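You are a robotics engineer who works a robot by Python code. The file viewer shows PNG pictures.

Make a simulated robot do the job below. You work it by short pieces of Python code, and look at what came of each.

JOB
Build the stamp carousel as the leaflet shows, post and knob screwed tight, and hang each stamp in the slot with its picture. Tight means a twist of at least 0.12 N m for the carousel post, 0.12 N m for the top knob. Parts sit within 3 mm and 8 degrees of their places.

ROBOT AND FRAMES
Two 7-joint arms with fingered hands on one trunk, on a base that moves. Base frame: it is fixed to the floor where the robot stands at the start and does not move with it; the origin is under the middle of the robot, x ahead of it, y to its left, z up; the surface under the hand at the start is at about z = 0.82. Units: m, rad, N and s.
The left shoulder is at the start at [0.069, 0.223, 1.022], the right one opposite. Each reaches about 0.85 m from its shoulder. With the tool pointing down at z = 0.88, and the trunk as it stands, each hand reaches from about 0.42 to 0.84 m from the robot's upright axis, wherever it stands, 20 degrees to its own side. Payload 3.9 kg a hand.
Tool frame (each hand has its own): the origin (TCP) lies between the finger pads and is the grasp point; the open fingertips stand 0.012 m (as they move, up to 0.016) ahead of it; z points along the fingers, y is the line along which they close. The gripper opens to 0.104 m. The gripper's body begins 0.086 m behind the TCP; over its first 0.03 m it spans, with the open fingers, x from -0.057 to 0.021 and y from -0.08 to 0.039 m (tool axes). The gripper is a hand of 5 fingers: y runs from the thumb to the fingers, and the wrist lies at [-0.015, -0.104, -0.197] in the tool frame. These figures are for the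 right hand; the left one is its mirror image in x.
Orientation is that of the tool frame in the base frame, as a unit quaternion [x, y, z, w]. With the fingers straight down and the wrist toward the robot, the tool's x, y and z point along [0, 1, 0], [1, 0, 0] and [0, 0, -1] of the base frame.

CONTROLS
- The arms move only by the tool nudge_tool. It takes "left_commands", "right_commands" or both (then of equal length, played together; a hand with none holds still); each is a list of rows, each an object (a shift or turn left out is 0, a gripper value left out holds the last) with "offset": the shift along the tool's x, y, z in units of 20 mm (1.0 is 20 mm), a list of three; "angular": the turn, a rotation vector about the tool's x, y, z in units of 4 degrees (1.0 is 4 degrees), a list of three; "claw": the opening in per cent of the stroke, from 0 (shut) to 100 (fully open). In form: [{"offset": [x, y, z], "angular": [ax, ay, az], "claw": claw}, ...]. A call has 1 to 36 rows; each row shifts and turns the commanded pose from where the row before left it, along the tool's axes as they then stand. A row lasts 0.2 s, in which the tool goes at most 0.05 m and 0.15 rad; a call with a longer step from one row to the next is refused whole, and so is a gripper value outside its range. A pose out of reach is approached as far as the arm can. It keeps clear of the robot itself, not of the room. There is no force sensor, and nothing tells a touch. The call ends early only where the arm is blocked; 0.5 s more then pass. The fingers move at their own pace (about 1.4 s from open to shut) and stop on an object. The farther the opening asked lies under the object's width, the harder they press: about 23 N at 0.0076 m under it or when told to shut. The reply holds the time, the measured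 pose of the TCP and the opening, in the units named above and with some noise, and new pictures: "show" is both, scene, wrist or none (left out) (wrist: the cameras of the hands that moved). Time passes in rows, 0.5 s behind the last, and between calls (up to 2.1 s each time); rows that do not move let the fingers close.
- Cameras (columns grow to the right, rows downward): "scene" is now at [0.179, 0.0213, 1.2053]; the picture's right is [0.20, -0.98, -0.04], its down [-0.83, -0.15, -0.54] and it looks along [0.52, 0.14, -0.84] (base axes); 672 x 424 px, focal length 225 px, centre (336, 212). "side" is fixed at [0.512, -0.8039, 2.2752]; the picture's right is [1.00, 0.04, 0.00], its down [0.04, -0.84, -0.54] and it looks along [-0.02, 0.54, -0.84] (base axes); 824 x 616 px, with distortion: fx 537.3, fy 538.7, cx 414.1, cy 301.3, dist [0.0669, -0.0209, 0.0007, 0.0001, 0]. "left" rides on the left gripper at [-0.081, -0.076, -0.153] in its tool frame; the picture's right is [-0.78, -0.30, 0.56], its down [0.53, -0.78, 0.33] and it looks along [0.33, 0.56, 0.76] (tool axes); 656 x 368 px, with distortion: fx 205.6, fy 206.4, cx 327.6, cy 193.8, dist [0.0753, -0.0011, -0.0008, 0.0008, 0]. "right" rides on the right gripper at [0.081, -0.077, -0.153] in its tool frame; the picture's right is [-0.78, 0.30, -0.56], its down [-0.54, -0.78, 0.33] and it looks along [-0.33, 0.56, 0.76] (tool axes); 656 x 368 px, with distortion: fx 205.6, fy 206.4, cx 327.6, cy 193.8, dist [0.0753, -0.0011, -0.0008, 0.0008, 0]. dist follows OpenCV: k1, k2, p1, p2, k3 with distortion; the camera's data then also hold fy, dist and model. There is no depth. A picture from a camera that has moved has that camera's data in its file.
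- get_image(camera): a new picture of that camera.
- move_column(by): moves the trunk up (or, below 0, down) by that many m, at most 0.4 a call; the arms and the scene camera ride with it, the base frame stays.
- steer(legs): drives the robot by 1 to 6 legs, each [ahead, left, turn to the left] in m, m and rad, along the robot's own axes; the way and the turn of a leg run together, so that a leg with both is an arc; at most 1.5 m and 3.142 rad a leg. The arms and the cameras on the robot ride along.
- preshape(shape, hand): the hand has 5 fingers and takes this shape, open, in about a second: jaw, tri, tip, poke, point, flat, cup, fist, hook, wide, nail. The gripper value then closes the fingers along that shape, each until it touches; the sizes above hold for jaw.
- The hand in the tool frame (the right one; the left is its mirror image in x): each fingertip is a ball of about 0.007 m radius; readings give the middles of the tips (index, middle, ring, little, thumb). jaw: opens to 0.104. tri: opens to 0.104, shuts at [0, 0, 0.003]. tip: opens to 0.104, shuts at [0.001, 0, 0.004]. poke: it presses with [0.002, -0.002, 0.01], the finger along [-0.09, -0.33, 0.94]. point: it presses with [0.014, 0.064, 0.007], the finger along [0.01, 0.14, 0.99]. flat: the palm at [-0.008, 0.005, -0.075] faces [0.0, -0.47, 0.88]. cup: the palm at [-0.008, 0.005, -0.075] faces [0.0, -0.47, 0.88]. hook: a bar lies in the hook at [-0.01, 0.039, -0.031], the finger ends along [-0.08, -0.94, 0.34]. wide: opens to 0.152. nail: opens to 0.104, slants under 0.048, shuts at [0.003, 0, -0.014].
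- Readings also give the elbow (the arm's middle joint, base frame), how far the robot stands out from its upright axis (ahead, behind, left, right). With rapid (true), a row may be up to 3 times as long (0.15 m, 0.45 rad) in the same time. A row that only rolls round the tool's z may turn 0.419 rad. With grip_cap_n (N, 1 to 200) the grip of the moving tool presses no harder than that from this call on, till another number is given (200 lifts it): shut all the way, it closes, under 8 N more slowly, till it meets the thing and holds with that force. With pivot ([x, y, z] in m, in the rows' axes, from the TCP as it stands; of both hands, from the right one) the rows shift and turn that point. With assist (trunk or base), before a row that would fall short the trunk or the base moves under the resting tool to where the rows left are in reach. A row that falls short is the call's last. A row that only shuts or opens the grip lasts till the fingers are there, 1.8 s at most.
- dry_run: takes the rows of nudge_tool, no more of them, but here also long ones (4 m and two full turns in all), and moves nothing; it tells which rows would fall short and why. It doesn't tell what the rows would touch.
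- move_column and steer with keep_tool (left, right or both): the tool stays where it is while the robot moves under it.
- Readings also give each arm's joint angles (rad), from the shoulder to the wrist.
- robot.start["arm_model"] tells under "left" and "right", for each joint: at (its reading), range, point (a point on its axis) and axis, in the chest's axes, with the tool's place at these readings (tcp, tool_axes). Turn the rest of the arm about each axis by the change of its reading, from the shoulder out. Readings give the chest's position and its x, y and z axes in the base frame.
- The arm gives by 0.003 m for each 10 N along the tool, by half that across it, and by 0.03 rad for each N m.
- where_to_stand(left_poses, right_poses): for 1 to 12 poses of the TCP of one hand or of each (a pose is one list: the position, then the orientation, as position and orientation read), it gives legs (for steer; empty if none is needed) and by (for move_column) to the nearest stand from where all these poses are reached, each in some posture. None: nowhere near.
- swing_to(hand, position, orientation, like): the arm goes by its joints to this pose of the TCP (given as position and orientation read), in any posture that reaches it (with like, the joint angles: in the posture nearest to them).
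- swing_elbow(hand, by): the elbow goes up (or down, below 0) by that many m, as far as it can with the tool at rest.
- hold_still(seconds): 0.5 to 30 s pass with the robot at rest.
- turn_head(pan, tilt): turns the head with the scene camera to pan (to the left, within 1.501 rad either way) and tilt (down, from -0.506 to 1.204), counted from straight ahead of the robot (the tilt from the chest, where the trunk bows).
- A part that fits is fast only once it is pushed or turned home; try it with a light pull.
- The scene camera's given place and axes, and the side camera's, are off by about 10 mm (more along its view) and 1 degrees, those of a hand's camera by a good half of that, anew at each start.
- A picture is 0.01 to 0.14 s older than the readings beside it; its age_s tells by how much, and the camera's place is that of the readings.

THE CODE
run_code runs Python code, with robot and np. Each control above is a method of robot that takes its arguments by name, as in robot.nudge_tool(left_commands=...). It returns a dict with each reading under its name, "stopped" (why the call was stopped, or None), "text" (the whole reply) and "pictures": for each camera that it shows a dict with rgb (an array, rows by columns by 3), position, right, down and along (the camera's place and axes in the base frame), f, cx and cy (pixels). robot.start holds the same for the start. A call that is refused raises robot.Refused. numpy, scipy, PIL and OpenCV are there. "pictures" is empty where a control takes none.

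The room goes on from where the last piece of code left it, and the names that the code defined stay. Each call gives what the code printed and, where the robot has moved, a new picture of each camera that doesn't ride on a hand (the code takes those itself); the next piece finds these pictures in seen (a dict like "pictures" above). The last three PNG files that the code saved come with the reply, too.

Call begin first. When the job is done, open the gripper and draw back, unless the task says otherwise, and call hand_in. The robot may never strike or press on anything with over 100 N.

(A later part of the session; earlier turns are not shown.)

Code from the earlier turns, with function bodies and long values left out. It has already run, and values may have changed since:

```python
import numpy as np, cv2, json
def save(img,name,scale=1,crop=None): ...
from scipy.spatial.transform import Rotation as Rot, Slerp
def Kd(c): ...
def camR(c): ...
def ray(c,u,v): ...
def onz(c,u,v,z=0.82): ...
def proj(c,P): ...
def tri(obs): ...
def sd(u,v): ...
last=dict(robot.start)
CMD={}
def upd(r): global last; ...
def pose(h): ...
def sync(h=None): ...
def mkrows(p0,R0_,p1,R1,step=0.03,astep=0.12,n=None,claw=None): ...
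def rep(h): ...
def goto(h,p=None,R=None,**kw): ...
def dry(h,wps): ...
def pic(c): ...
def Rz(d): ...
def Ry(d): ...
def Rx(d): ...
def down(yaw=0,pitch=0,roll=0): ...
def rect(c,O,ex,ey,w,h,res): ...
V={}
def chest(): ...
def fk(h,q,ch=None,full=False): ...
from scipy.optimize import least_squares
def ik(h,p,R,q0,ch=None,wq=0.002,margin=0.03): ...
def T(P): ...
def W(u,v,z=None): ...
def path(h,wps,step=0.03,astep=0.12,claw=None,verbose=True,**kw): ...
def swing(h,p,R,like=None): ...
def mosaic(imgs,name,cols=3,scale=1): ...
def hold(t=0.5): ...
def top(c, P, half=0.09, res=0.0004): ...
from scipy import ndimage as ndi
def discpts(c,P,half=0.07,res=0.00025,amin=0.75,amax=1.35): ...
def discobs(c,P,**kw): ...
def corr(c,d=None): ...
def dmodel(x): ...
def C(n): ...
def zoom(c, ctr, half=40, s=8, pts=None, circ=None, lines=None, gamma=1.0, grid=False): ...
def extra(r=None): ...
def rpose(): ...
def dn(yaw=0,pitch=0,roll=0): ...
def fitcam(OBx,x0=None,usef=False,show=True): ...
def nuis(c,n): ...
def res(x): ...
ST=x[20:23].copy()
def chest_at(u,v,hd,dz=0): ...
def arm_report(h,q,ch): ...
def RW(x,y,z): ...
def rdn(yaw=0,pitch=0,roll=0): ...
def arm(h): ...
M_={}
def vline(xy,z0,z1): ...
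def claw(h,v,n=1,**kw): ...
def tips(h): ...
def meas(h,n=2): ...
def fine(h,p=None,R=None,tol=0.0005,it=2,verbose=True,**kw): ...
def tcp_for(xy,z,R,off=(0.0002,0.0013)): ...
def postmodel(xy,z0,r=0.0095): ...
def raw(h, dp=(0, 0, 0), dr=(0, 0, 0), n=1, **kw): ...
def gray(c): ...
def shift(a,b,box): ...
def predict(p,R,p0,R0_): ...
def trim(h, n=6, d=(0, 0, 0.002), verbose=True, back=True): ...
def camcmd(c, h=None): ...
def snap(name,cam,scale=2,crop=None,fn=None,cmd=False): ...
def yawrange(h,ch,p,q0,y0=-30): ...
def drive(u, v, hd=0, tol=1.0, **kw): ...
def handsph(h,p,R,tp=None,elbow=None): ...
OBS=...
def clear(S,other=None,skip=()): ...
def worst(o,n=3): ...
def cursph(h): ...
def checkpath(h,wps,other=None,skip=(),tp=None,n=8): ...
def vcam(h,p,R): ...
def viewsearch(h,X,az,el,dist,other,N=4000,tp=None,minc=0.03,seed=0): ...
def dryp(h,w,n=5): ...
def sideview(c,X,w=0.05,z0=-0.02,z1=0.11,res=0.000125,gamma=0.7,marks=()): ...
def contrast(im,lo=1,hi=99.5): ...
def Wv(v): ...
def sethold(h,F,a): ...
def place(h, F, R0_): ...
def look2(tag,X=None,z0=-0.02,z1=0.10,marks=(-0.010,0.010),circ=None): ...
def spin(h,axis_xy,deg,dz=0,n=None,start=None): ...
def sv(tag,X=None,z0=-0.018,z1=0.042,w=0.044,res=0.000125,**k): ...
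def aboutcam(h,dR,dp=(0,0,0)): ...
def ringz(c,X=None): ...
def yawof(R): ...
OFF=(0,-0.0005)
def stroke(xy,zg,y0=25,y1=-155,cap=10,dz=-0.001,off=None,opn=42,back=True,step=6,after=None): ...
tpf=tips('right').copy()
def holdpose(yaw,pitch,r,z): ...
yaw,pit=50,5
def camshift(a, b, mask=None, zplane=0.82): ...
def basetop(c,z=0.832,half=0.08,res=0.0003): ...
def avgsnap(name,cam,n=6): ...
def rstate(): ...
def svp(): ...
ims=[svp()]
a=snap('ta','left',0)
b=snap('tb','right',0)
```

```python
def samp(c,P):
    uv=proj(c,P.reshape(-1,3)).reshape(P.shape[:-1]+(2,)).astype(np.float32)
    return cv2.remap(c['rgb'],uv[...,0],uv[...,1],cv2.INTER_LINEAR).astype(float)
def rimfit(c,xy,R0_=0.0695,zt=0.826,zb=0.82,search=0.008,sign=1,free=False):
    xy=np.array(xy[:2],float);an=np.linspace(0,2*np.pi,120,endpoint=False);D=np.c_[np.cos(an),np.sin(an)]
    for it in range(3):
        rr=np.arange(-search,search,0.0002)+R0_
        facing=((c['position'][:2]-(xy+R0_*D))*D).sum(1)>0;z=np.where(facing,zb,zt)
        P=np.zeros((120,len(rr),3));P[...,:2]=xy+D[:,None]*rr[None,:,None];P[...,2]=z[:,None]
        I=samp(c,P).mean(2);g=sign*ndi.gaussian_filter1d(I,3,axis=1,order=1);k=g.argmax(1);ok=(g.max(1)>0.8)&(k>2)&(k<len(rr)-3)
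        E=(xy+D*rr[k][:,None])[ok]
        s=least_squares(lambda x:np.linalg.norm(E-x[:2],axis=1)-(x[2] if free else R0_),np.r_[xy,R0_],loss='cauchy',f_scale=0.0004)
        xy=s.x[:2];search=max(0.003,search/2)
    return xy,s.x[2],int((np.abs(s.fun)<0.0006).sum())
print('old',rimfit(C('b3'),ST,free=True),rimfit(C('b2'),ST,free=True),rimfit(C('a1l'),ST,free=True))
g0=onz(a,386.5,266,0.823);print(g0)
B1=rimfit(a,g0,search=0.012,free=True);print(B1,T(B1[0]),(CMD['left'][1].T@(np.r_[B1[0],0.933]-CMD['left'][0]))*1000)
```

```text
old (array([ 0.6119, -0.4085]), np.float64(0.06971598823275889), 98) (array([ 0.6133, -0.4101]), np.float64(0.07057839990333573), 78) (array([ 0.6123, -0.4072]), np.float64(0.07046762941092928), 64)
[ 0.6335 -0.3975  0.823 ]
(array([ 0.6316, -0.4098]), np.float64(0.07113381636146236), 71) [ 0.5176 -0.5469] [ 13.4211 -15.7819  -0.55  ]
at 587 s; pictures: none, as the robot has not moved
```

```python
ST_old=ST.copy();ST=np.array([0.6310,-0.4103,0.854])
def setbase(xy):
    global ST
    ST=np.array([xy[0],xy[1],0.854]);t=T(ST);OBS['base']=(t[0],t[1],0.07,0.838);OBS['stud']=(t[0],t[1],0.012,0.98)
setbase(ST)
goto('left',tcp_for(ST,0.933,dn(-155),OFF),dn(-155),step=0.004)
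raw('right',(0,0,0.025),n=6);rstate()
est=[]
for y in(-155,-110,-65):
    y0=yawof(CMD['left'][1])
    if abs(y-y0)>1: path('left',[(tcp_for(ST,0.933,dn(k),OFF),dn(k)) for k in np.linspace(y0,y,7)],astep=0.14,verbose=False)
    trim('left',4);a=snap('ta','left',0,cmd=True);r_=rimfit(a,ST,R0_=0.070);print(y,r_);est.append(r_[0])
setbase(np.mean(est,0));print(ST,T(ST))
save(contrast(zoom(a,(345,228),(55,40),8,gamma=0.8,circ=postmodel(ST,0.844,0.0100))),'m.png')
```

```text
left t 588.7 p [ 0.6324 -0.41    0.934 ] err mm [1.8 0.6 1. ] rot err deg [-0.2  0.2  0.2] w 0.0438 q [1.607, -0.017, -1.578, 0.878, 2.194, -1.696, -1.772]
cmd tip z 852.0 err [0.6 0.3 0.7] [-0.2 -0.1  0. ] tip z [856.1 852.  855.6] tool [[11.0, -24.0], [-9.8, -19.1], [-32.6, -23.4]]
trim left [1.9 0.6 0.3] [-0.16  0.2   0.32] sd [0.5 0.6 0.4]
-155 (array([ 0.6302, -0.4098]), np.float64(0.07), 61)
trim left [-0.4  0.8  0.3] [-0.11  0.12 -0.6 ] sd [0.1 0.7 0.8]
-110 (array([ 0.6302, -0.4089]), np.float64(0.07), 62)
trim left [ 1.1 -1.3  0. ] [ 0.22 -0.47  0.19] sd [0.3 0.5 0.5]
-65 (array([ 0.6306, -0.4107]), np.float64(0.07), 75)
[ 0.6303 -0.4098  0.854 ] [ 0.5163 -0.5465  0.854 ]
at 603 s; pictures: scene, side, m.png
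```

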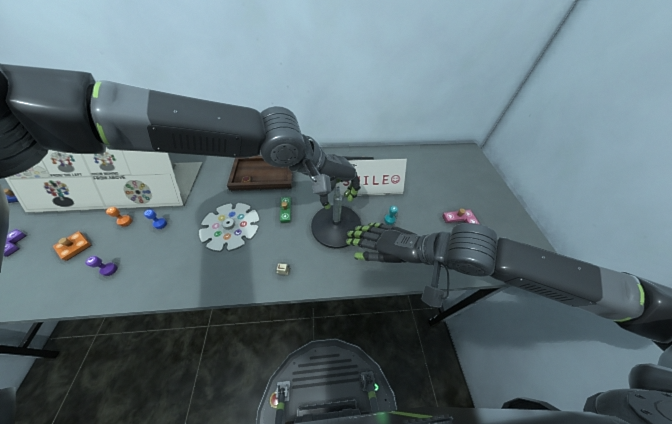

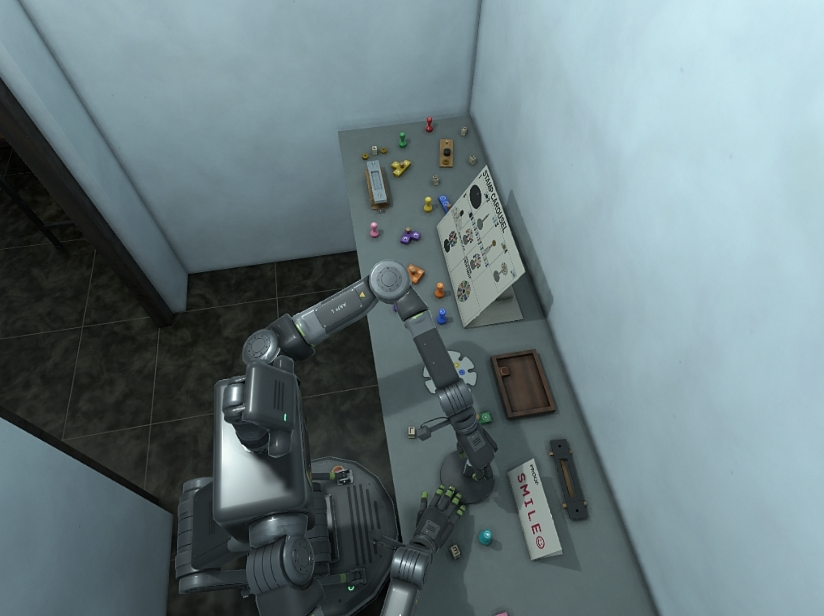

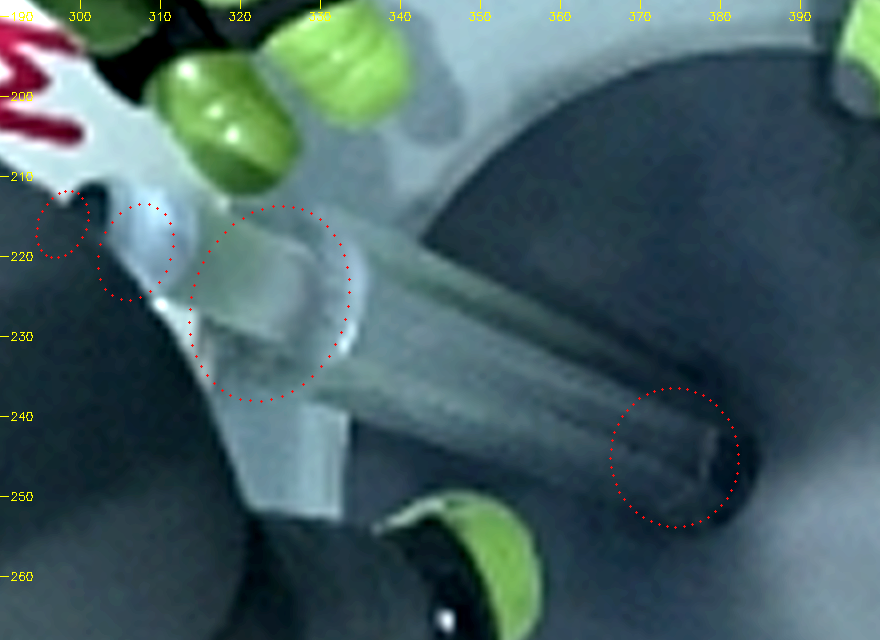

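```python
yaw=46
b=checkpath('right',[holdpose(yaw,pit,0.044,0.852),holdpose(yaw,pit,0.044,0.838)],skip=('base',));print(b['teal'],b['dieE'])
path('right',[holdpose(yaw,pit,0.044,0.852)],step=0.005);goto('right',*holdpose(yaw,pit,0.044,0.827),step=0.003,verbose=False);hold();rstate()
NOM={}
for h,n in(('left','p3'),('right','b2')):
    NOM[h]=np.mean([V[k]['tR'].T@camR(V[k]) for k in V if isinstance(V[k],dict) and V[k].get('cam')==h and 'tR' in V[k]],0)
def yawerr(h='left'):
    c=pic(h);R=camR(c)@NOM[h].T;U,_,Vt=np.linalg.svd(R);R=U@Vt
    return np.degrees(Rot.from_matrix(R@CMD[h][1].T).as_rotvec())[2]
def sweep(xy,n=8,d=-3):
    o=[]
    for k in range(n):
        path('left',spin('left',xy,d,0,1),verbose=False);p,R=pose('left')
        o.append(np.r_[yawerr(),(p-CMD['left'][0])[:2]*1000,(tips('left')[[0,1,4],:2]*1000).ravel()])
    return np.array(o)
def torquetest(xy,zg,y0,n=8,d=-3,opn=42,off=None,pics=None):
    off=OFF if off is None else off
    def reset():
        ya=yawof(CMD['left'][1]);path('left',[(tcp_for(xy,zg,dn(k),off),dn(k)) for k in list(np.linspace(ya,y0+4,max(2,int(abs(y0+4-ya)/6)+2)))[1:]+[y0]],verbose=False,astep=0.14)
    reset();f=sweep(xy,n,d);reset()
    claw('left',0,grip_cap_n=6);hold(0.5);claw('left',0,grip_cap_n=200);hold(0.5)
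    if pics is not None: pics.append(svp())
    g=sweep(xy,n,d)
    if pics is not None: pics.append(svp())
    claw('left',opn)
    print('free',f[:,0].round(2));print('grip',g[:,0].round(2));print('N m ',(np.radians(g[:,0]-f[:,0])/0.03).round(2),'mean of last half',(np.radians(g[n//2:,0]-f[n//2:,0]).mean()/0.03).round(2))
    print('tips',g[0,3:].round(),g[-1,3:].round(),'xy err',(g[-1,1:3]-f[:,1:3].mean(0)).round(1))
    return f,g
ims=[]
torquetest(ST,0.933,-65,pics=ims);rstate();ims.append(svp())
mosaic(ims,'m.png',6,1.5)
```

```text
check right [('table', 0.011), ('stud', 0.024), ('dieE', 0.042), ('teal', 0.045)] ik 0.0 q [ 0.55  1.11 -0.98  2.31  0.74 -0.85  0.36]
0.0451125360483755 0.04240317653978117
right t 603.9 p [ 0.5467 -0.5316  0.8245] err mm [0.9 0.4 1.2] rot err deg [ 0.1 -0.2 -0.1] w 0.0963 q [0.578, 1.133, -0.962, 2.344, 0.78, -0.871, 0.368]
cmd tip z 827.0 err [1.3 1.4 5.3] [ 1.1 -0.8 -0. ] tip z [838.  837.3 838.3] tool [[12.1, -24.0], [-10.5, -21.8], [-32.5, -24.0]]
free [0.26 0.36 0.22 0.16 0.17 0.03 0.1  0.09]
grip [-0.06  0.1   0.46  0.61  0.44  0.71  0.45  0.32]
N m  [-0.19 -0.15  0.14  0.26  0.16  0.4   0.2   0.13] mean of last half 0.22
tips [-10.   9.  10.  13.  -1. -15.] [ -8.   8.   9.  14.  -3. -14.] xy err [-0.9 -0.4]
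cmd tip z 827.0 err [1.1 2.3 6.8] [ 1.6 -1.5  0.1] tip z [840.8 836.7 840.8] tool [[12.1, -24.0], [-11.4, -18.5], [-32.8, -23.7]]
at 626 s; pictures: scene, side, m.png
```

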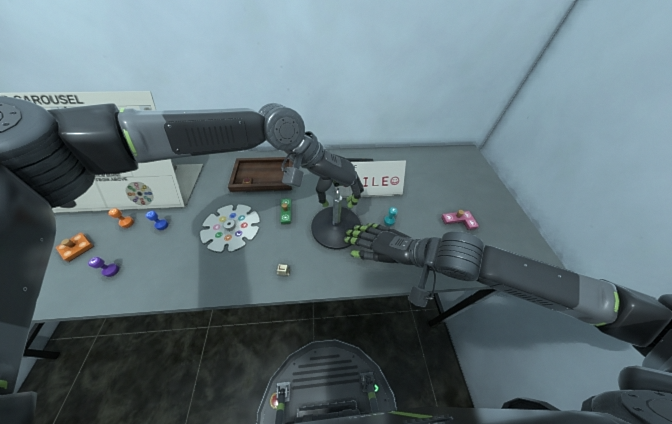

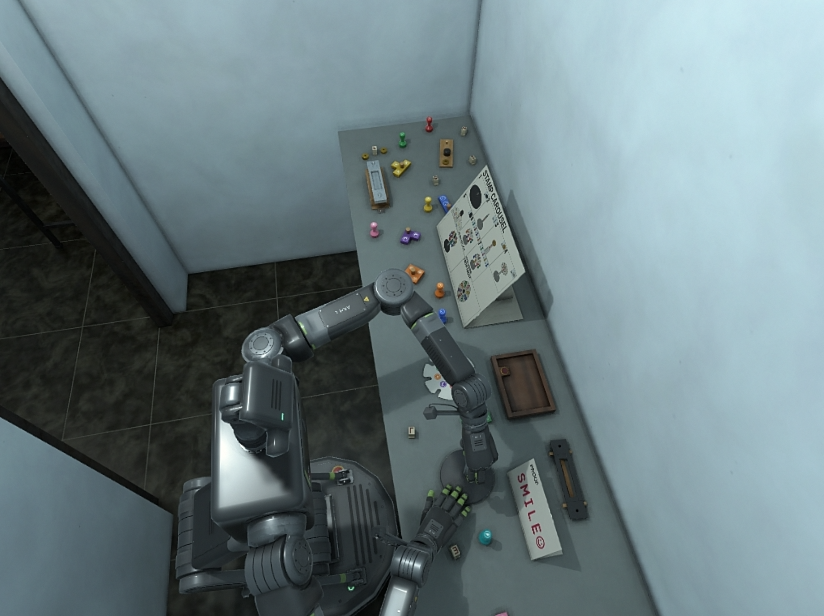

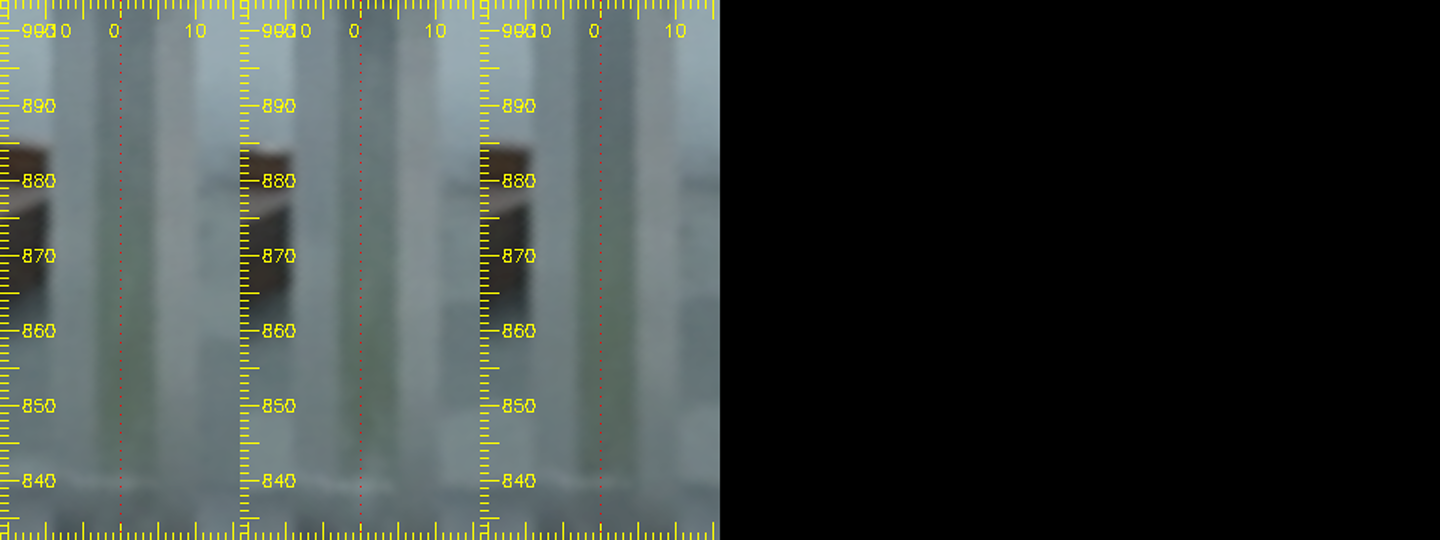

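```python
ims=[]
torquetest(ST,0.933,-50,n=10,pics=ims)
torquetest(ST,0.933,-35,n=10,pics=ims);rstate();ims.append(svp())
mosaic(ims,'m.png',6,1.5)
```

```text
free [ 0.37  0.39  0.43  0.49  0.05 -0.03  0.35  0.24  0.27  0.15]
grip [0.2  0.28 0.53 0.58 0.51 0.54 0.71 0.75 0.63 0.76]
N m  [-0.1  -0.07  0.06  0.05  0.27  0.33  0.21  0.29  0.21  0.35] mean of last half 0.28
tips [ -8.  11.   8.  14.  -1. -15.] [ -8.  10.  10.  14.  -3. -13.] xy err [-1.2  1.6]
free [ 0.46  0.3   0.23  0.26 -0.01  0.34  0.47  0.3   0.29  0.37]
grip [0.52 0.29 0.43 0.31 0.58 0.73 0.54 0.61 0.42 0.57]
N m  [ 0.03 -0.01  0.12  0.03  0.35  0.23  0.04  0.18  0.07  0.11] mean of last half 0.13
tips [ -9.  11.   8.  14.  -1. -14.] [ -8.   7.   7.  15.   0. -13.] xy err [-4.3 -2.4]
cmd tip z 827.0 err [0.7 2.6 6.7] [ 1.5 -1.4 -0.1] tip z [840.5 837.1 840.5] tool [[12.1, -24.0], [-11.2, -19.1], [-32.8, -23.7]]
at 674 s; pictures: scene, side, m.png
```

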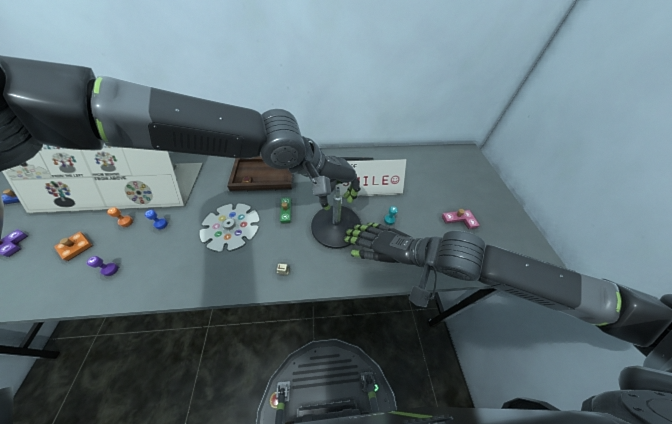

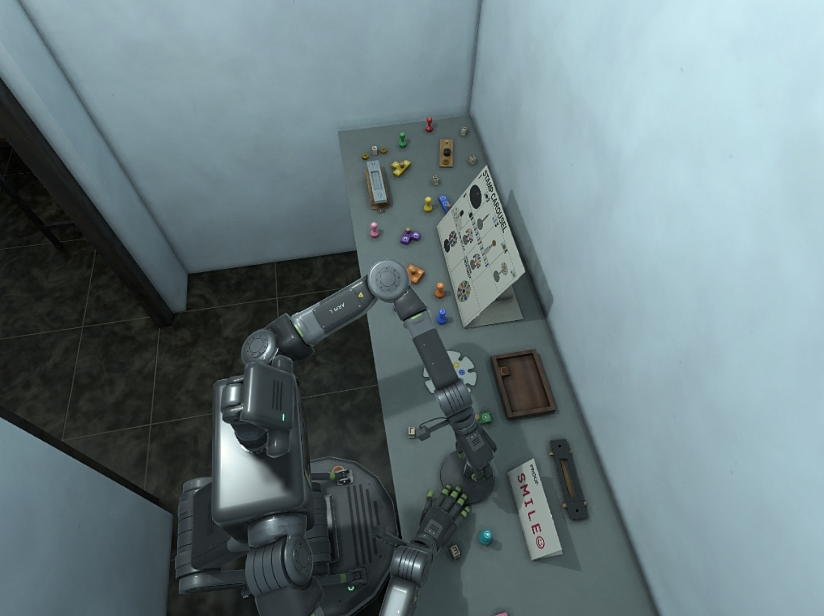

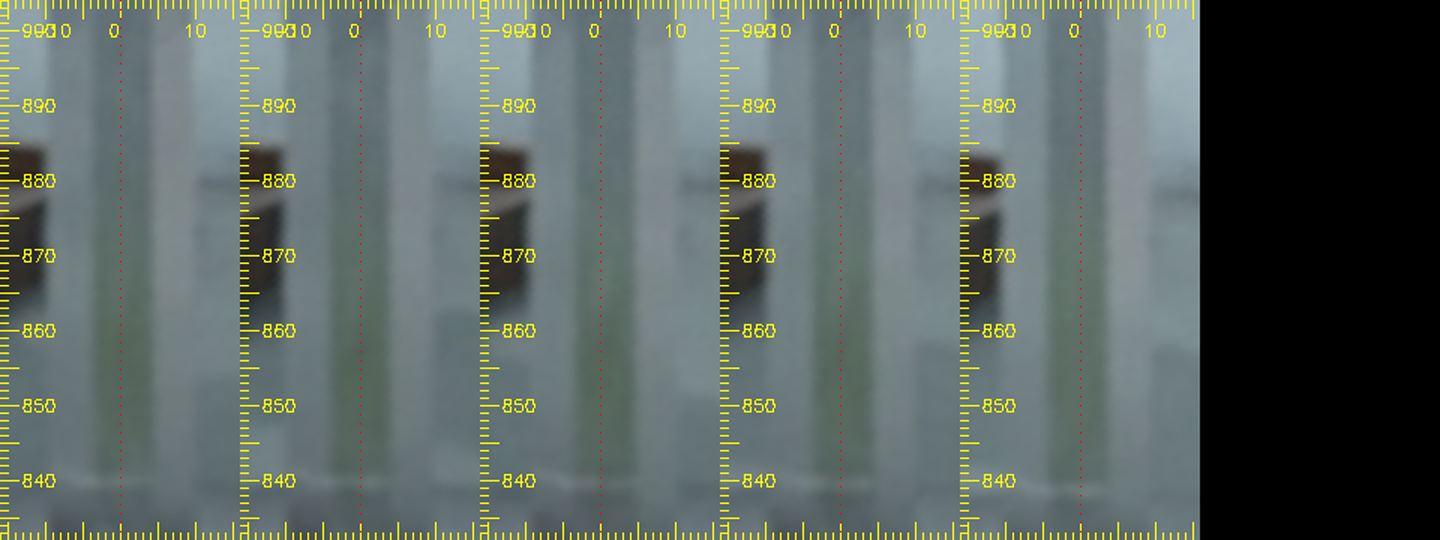

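```python
raw('right',(0,0,0.03),n=6)
p,R=CMD['left'];goto('left',p+[0,0,0.085],step=0.012)
def travel_left(z=1.08):
    path('left',[(RW(0.46,0.20,z),rdn(0))],step=0.025,astep=0.08);arm('left')
w=[(W(0.52,-0.42,1.08),dn(-35)),(RW(0.46,0.20,1.08),rdn(0))]
if dryp('left',w): path('left',w,step=0.025,astep=0.08);arm('left')
wr=[holdpose(56,5,0.075,0.93),(W(0.47,-0.72,1.00),dn(30,12)),(RW(0.44,-0.26,1.09),rdn(10,10))]
b=checkpath('right',wr)
if dryp('right',wr) and min(b.values())>0.015:
    path('right',wr,step=0.02,astep=0.08);upd(robot.preshape(shape='jaw',hand='right'));claw('right',25);arm('right')
```

```text
left t 677.9 p [ 0.6279 -0.4104  1.0175] err mm [-2.7 -0.2 -0.5] rot err deg [-0.3  0.2  0.3] w 0.0446 q [2.049, 0.358, -1.913, 1.724, 1.834, -0.7, 0.19]
every row is in reach
left t 681.6 p [ 0.5751 -0.1623  1.0809] err mm [-1.8  0.4  0.9] rot err deg [0.  0.  0.1] w 0.0446 q [2.48, 0.848, -2.171, 2.08, 1.473, -1.112, 1.208]
left elbow [ 0.247 -0.032  1.317] out [0.526, 0.385, 0.533, 0.584]
check right [('base', 0.019), ('stud', 0.028), ('table', 0.037), ('teal', 0.043)] ik 0.0 q [ 1.25  1.16 -0.67  2.24  1.19 -1.52  0.75]
every row is in reach
right t 685.6 p [ 0.6629 -0.6141  1.0917] err mm [0.6 1.  1.7] rot err deg [ 0.1  0.1 -0.3] w 0.0003 q [1.239, 1.161, -0.665, 2.234, 1.189, -1.518, 0.752]
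right elbow [ 0.223 -1.007  1.114] out [0.526, 0.384, 0.533, 0.597]
at 689 s; pictures: scene, side
```

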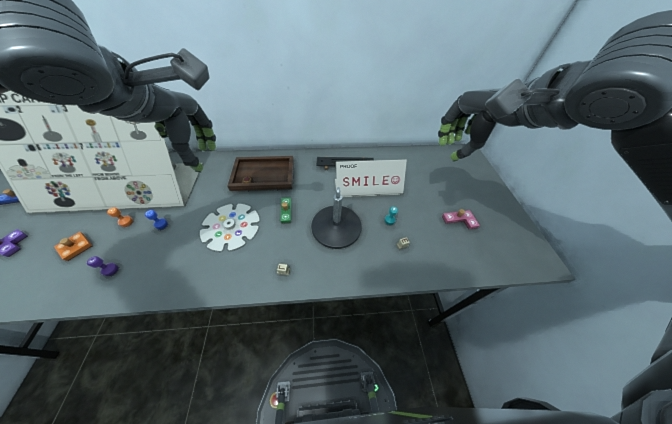

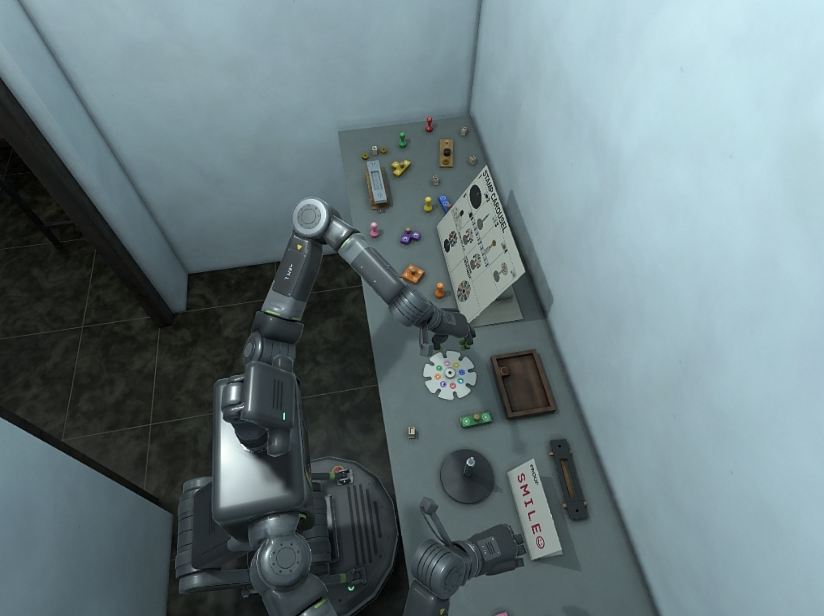

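```python
def elbow_to(h,z):
    for i in range(2):
        d=z-last[h+'_elbow'][2]
        if abs(d)>0.03: upd(robot.swing_elbow(hand=h,by=float(d)))
    arm(h)
elbow_to('left',1.10)
def to_B(u=0.12,v=0.24):
    drive(0.05,v-0.04);drive(u,v);upd(robot.turn_head(pan=0.6,tilt=0.7))
def to_A(u=0.06,v=-0.49):
    t=T(rpose()[:2])
    if t[0]>0.09: drive(0.05,t[1]-0.1)
    drive(u,v+0.04);drive(u,v);upd(robot.turn_head(pan=-0.1,tilt=0.85))
to_B()
upd(robot.preshape(shape='nail',hand='left'));claw('left',35)
WP=M_['washer'].copy()
Rw=dn(0)
w=[(W(0.66,0.58,1.0),dn(0)),(np.r_[WP[:2],0.93],Rw),(np.r_[WP[:2],0.87],Rw)]
if dryp('left',w):
    path('left',w,step=0.02);arm('left');trim('left',4);c=snap('w1','left',0,cmd=True)
    print(tips('left')[[0,4]]*1000)
    save(zoom(c,(360,235),(80,60),7,gamma=0.8,circ=[(WP,0.012),(WP,0.005),(M_['knobtop'],0.013)]),'m.png')
```

```text
left elbow [ 0.329 -0.054  1.096] out [0.526, 0.384, 0.514, 0.597]
robot [0.0437 0.2036] hd 0.09 None [] [0.526, 0.384, 0.515, 0.596] w 0.0446 0.0261
robot [0.1201 0.2404] hd -0.19 None [] [0.528, 0.384, 0.515, 0.596] w 0.0446 0.0261
every row is in reach
left t 706.4 p [0.5634 0.7648 0.8698] err mm [-2.3 -2.4 -0.2] rot err deg [-0.   0.2 -0.1] w 0.0361 q [0.979, 0.876, -0.799, 1.389, 0.92, -1.114, 0.358]
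left elbow [0.332 0.706 1.03 ] out [0.672, 0.384, 0.541, 0.596]
trim left [-1.3 -2.1  1.6] [-0.02  0.16 -0.11] sd [0.7 0.9 0.7]
[[ -1.7  25.3 -13.6]
 [ -1.4 -26.2 -15. ]]
at 709 s; pictures: scene, side, m.png
```

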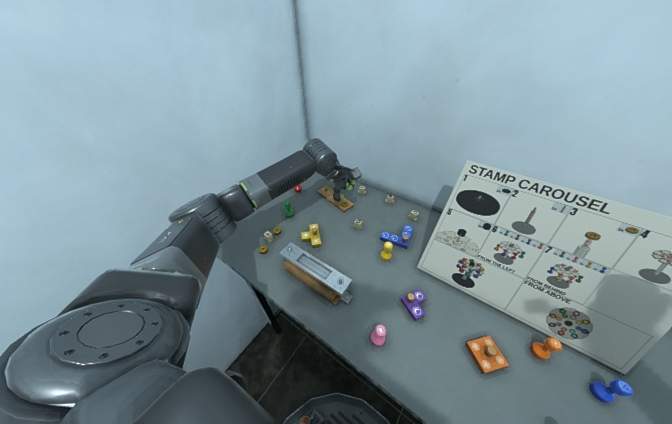

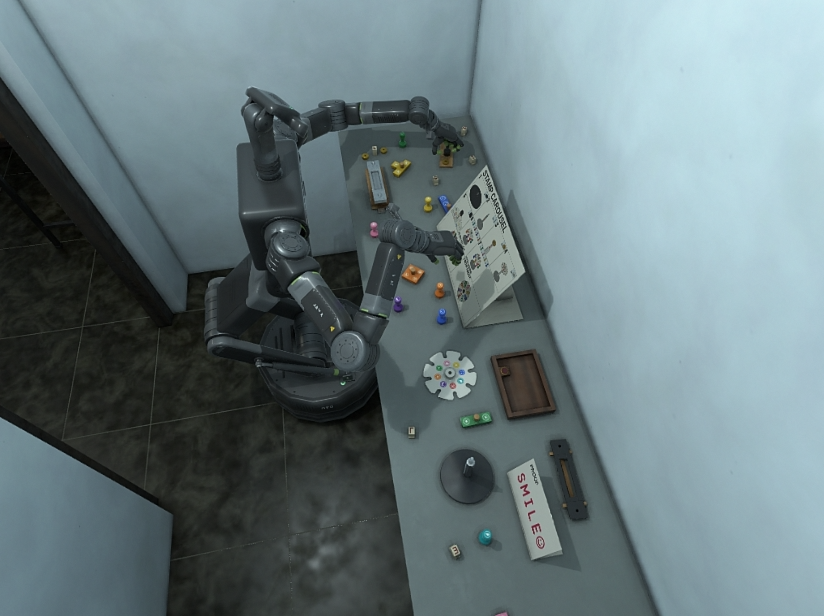

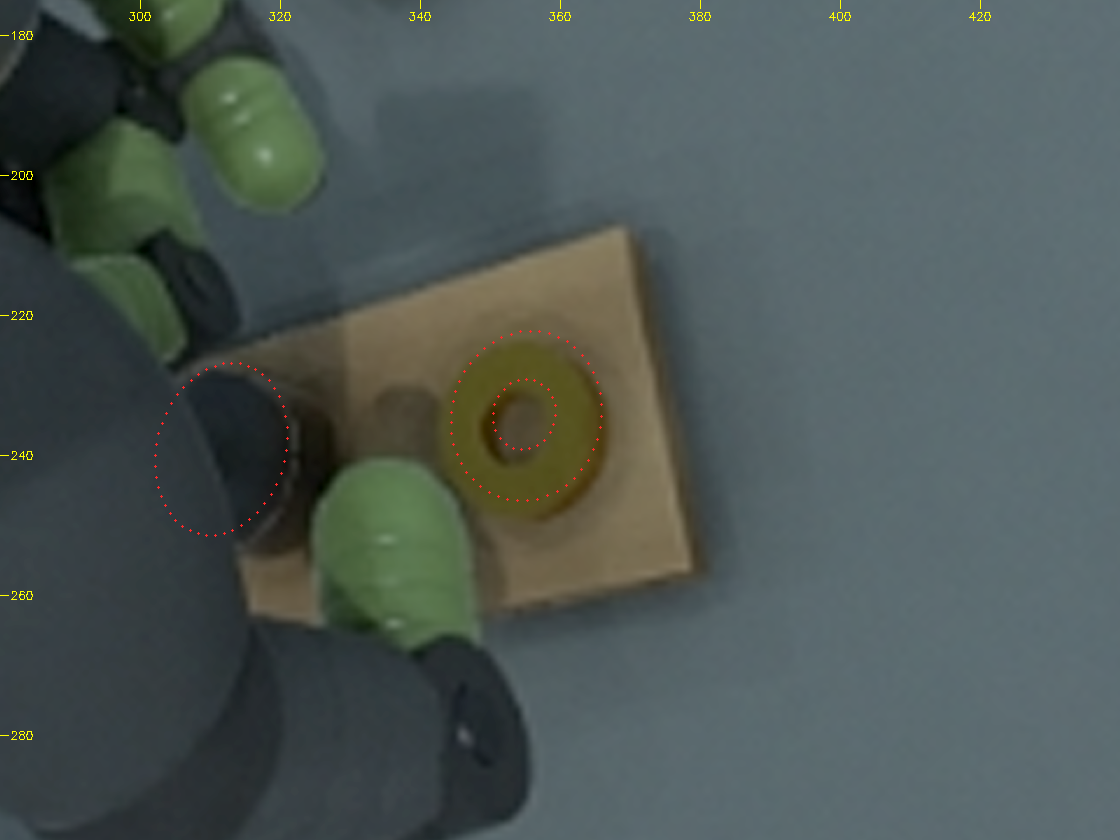

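```python
def washerfit(c,P0,z):
    im=top(c,np.r_[P0[:2],z],0.02,0.0001);lab=cv2.cvtColor(im,cv2.COLOR_RGB2LAB).astype(float)
    m=(lab[...,2]-128>26)&(np.abs(lab[...,1]-128+3)<7);m=ndi.binary_opening(m,iterations=4);L,n=ndi.label(m);k=np.argmax(np.bincount(L.ravel())[1:])+1
    f=ndi.binary_fill_holes(L==k);ys,xs=np.nonzero(f)
    return np.array([P0[0]+0.02-ys.mean()*0.0001,P0[1]+0.02-xs.mean()*0.0001,z]),np.sqrt(f.sum()/np.pi)*0.1,np.sqrt((f.sum()-(L==k).sum())/np.pi)*0.1
print(washerfit(c,WP,0.8315),onz(c,353.3,236,0.8315))
WP=onz(c,353.3,236,0.8315)
Rw=dn(12);NOFF=(-0.0018,-0.0003)
claw('left',32);print(tips('left')[[0,4]]*1000)
goto('left',tcp_for(WP,0.835,Rw,NOFF),Rw,step=0.008);trim('left',4)
c=snap('w2','left',0,cmd=True);print(washerfit(c,WP,0.8315),WP)
save(zoom(c,(335,228),(50,45),9,gamma=0.8,circ=[(WP,0.012),(WP,0.005)]),'m.png')
```

```text
(array([0.573 , 0.7662, 0.8315]), np.float64(2.4869179899126252), np.float64(0.5232078956954491)) [0.5645 0.7696 0.8315]
[[ -2.   24.  -14.3]
 [ -2.7 -25.2 -15.5]]
left t 711.3 p [0.5648 0.7712 0.8337] err mm [ 0.8 -0.2 -1.3] rot err deg [-0.3 -0.3 -0.3] w 0.0335 q [0.932, 0.841, -0.831, 1.374, 0.744, -1.101, 0.628]
trim left [ 0.6 -0.6 -0.3] [-0.26 -0.25  0.33] sd [0.5 0.8 1.1]
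(array([0.5623, 0.7543, 0.8315]), np.float64(0.8387281135541944), np.float64(0.0)) [0.5645 0.7696 0.8315]
at 714 s; pictures: scene, side, m.png
```

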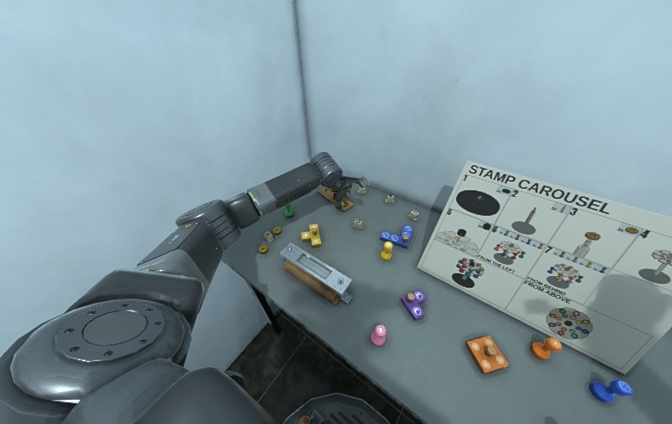

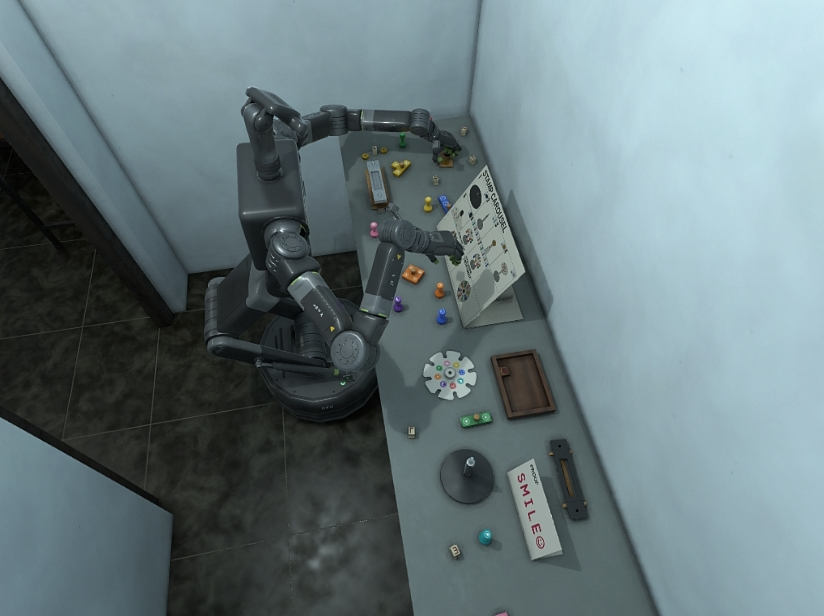

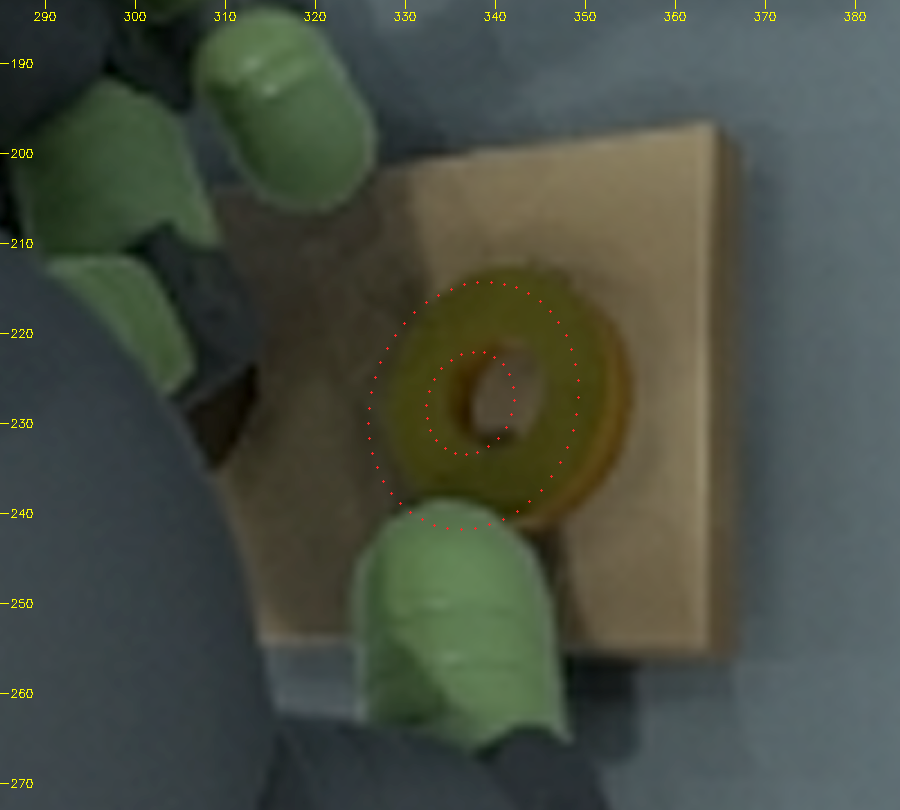

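```python
WP=onz(c,340.4,226.3,0.8315);print(WP)
goto('left',tcp_for(WP,0.827,Rw,NOFF),Rw,step=0.003)
for z in(0.824,0.822,0.8205,0.819):
    goto('left',tcp_for(WP,z,Rw,NOFF),Rw,step=0.002,verbose=False);p,R=pose('left')
    print(z,((p-CMD['left'][0])*1000).round(1),(tips('left')[[0,4]]*1000).round(1).tolist())
c=snap('w3','left',0,cmd=True)
tp_=CMD['left'][0]+tips('left')[[0,4]]@CMD['left'][1].T
save(zoom(c,(330,226),(50,45),9,gamma=0.7,circ=[(WP,0.012),(WP,0.005)],pts=tp_),'m.png')
```

```text
[0.5656 0.7663 0.8315]
left t 714.7 p [0.5649 0.7695 0.8268] err mm [-0.2  1.4 -0.2] rot err deg [ 0.1  0.2 -0.3] w 0.0335 q [0.925, 0.829, -0.836, 1.365, 0.728, -1.1, 0.632]
0.824 [0.6 0.6 0.5] [[-2.0, 24.0, -14.3], [-2.7, -25.2, -15.5]]
0.822 [-0.7  0.5  1.1] [[-2.0, 24.0, -14.3], [-2.7, -25.2, -15.5]]
0.8205 [0.4 0.1 2.1] [[-2.0, 24.0, -14.3], [-2.7, -25.2, -15.5]]
0.819 [ 0.7 -0.5  2.9] [[-2.0, 24.0, -14.3], [-2.7, -25.2, -15.5]]
at 717 s; pictures: scene, side, m.png
```

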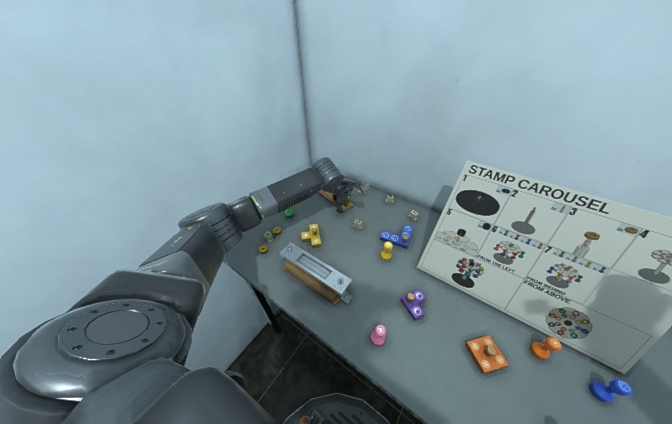

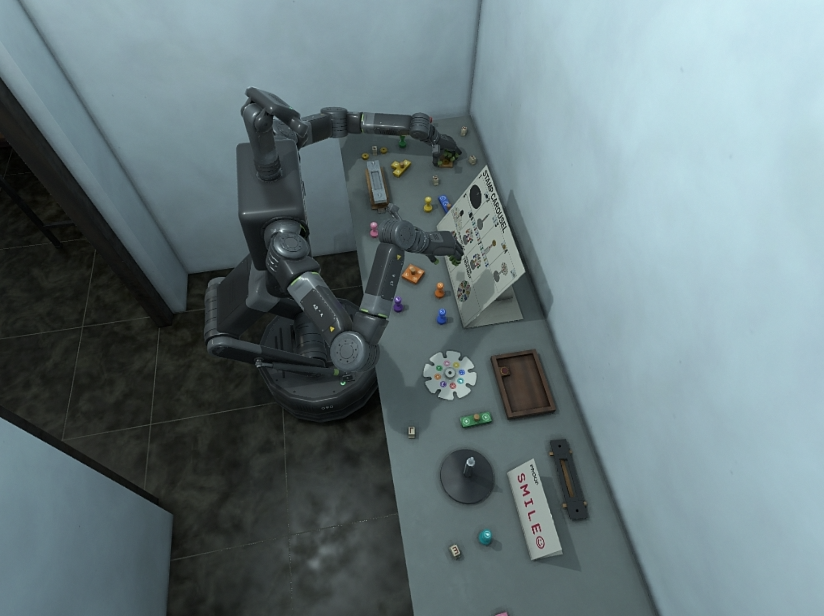

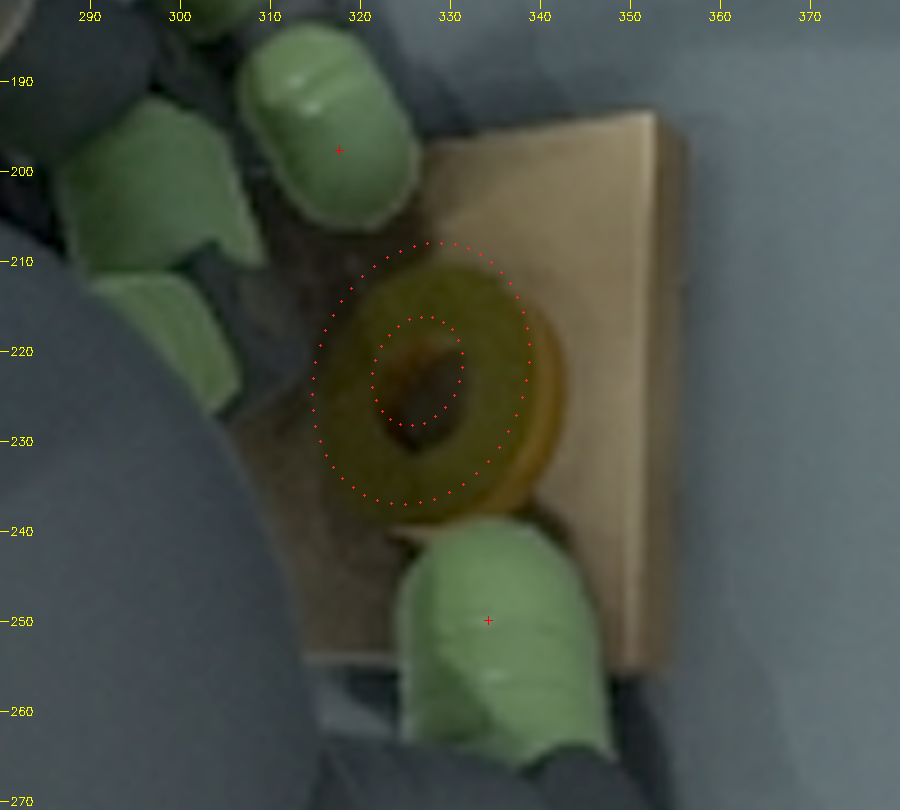

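```python
goto('left',tcp_for(WP,0.820,Rw,NOFF),Rw,step=0.002,verbose=False)
claw('left',0,grip_cap_n=5);hold(0.5);print(last['left_gripper_width'],(tips('left')[[0,4]]*1000).round(1).tolist())
c=snap('w4','left',0,cmd=True)
raw('left',(0,0,0.032),n=4);print(last['left_gripper_width'],(tips('left')[[0,4]]*1000).round(1).tolist())
c2=snap('w5','left',0,cmd=True)
mosaic([zoom(k,(330,226),(45,40),9,gamma=0.7) for k in(c,c2)],'m.png',2)
```

```text
0.0194 [[-2.7, 16.1, -14.4], [-1.8, -19.5, -14.6]]
0.0181 [[-2.1, 16.9, -12.9], [-2.8, -18.7, -15.3]]
at 721 s; pictures: scene, side, m.png
```

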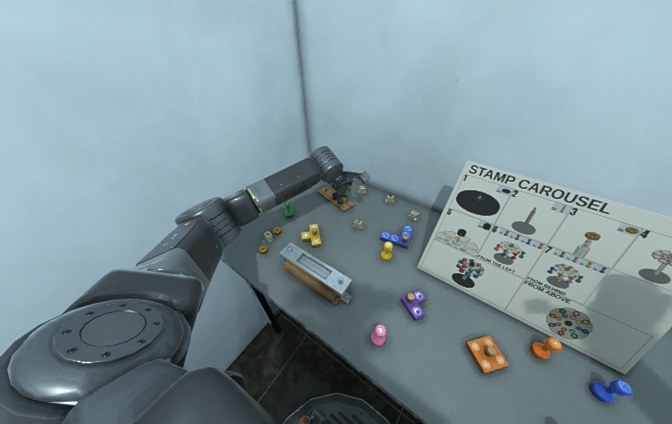

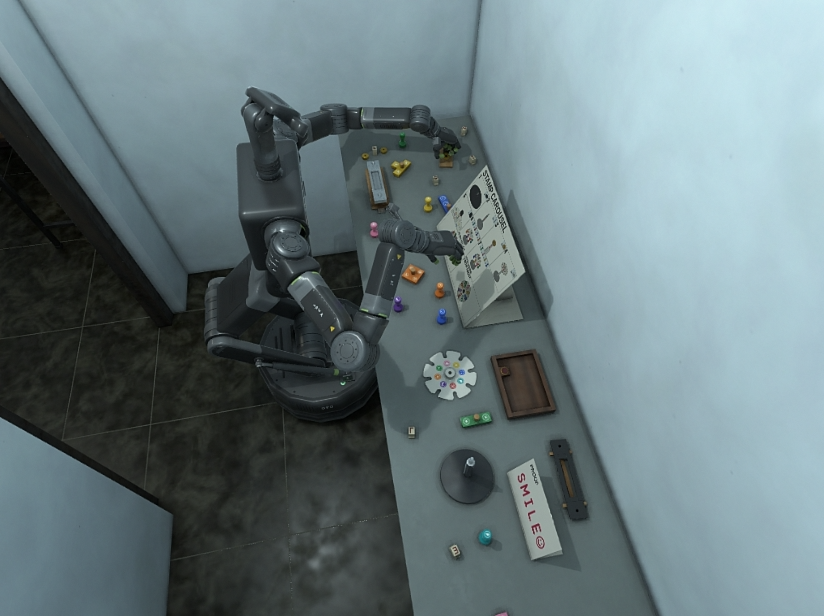

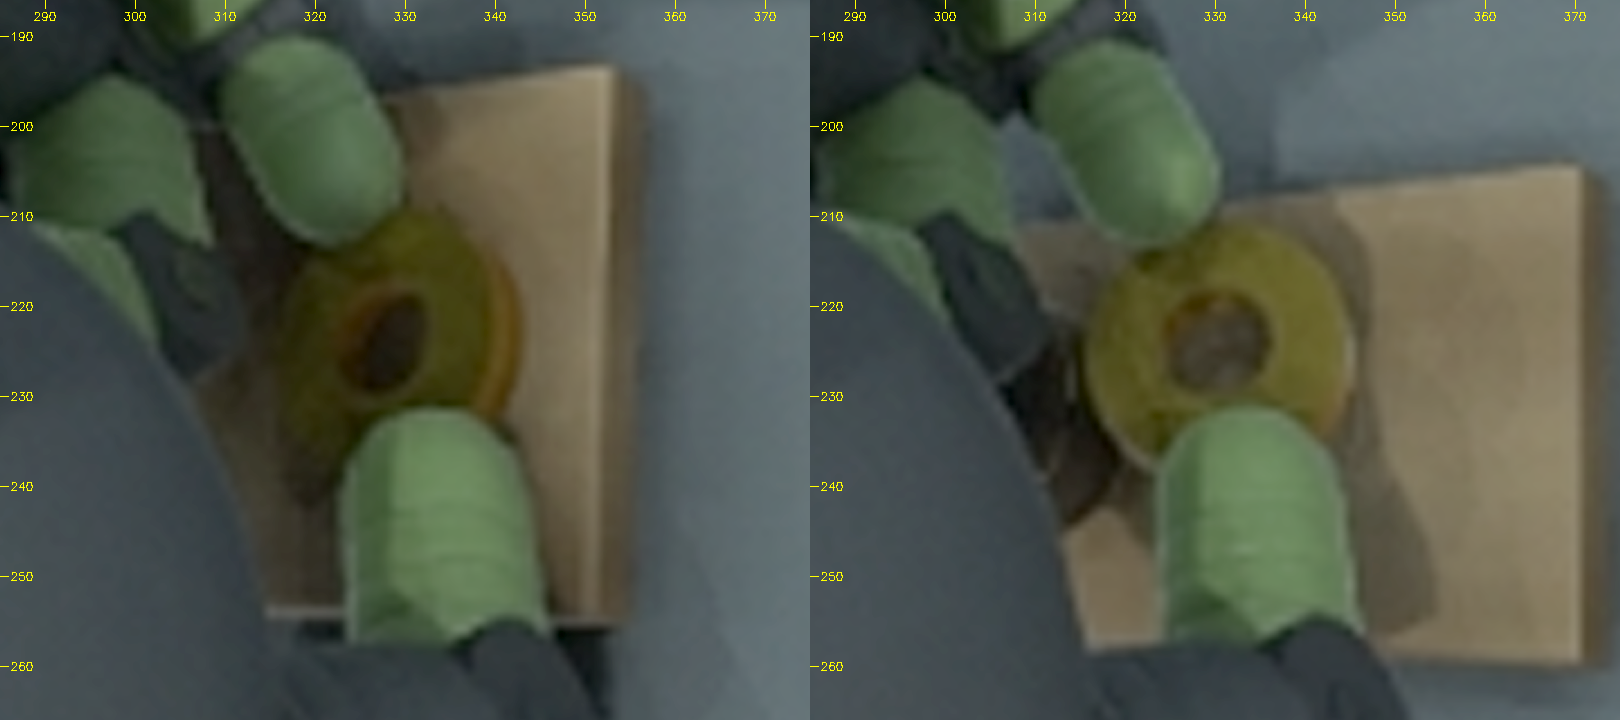

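```python
def toolcam(c):
    o=dict(c);o['position']=c['tR'].T@(c['position']-c['tp'])
    for k in('right','down','along'): o[k]=c['tR'].T@c[k]
    return o
hold(4);c3=snap('w6','left',0,cmd=True);print(last['left_gripper_width'],(tips('left')[[0,4]]*1000).round(1).tolist())
tc=toolcam(c3);print(proj(tc,[[-0.0022,-0.0013,-0.009],[-0.0022,0.0165,-0.014],[-0.0022,-0.019,-0.015]]))
def circ3(P,n,r,k=40):
    n=np.array(n,float)/np.linalg.norm(n);a=np.cross(n,[0,1,0.]);a/=np.linalg.norm(a);b=np.cross(n,a);t=np.linspace(0,2*np.pi,k,endpoint=False)
    return np.array(P)+r*(np.outer(np.cos(t),a)+np.outer(np.sin(t),b))
def dots(im,c,ctr,half,s,P,col=(255,0,0)):
    if len(ctr)==3: ctr=proj(c,ctr)
    hx,hy=(half,half) if np.isscalar(half) else half
    for u in (np.atleast_2d(proj(c,P))-[int(round(ctr[0]))-hx,int(round(ctr[1]))-hy])*s: cv2.circle(im,tuple(int(round(a)) for a in u),1,col,-1)
    return im
ims=[]
for t in(0,20,35):
    n=Ry(t)@[0,0,-1.];P=np.array([-0.0022,-0.0013,-0.0075])+0.002*n
    im=zoom(tc,(330,226),(25,25),12,gamma=0.7);ims.append(dots(im,tc,(330,226),(25,25),12,np.r_[circ3(P,n,0.012),circ3(P,n,0.005,20)]))
mosaic(ims,'m.png',3)
```

```text
0.0181 [[-2.1, 16.9, -12.9], [-2.8, -18.7, -15.3]]
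[[329.1175 223.6108]
 [319.987  204.325 ]
 [331.3034 242.127 ]]
at 725 s; pictures: scene, side, m.png
```

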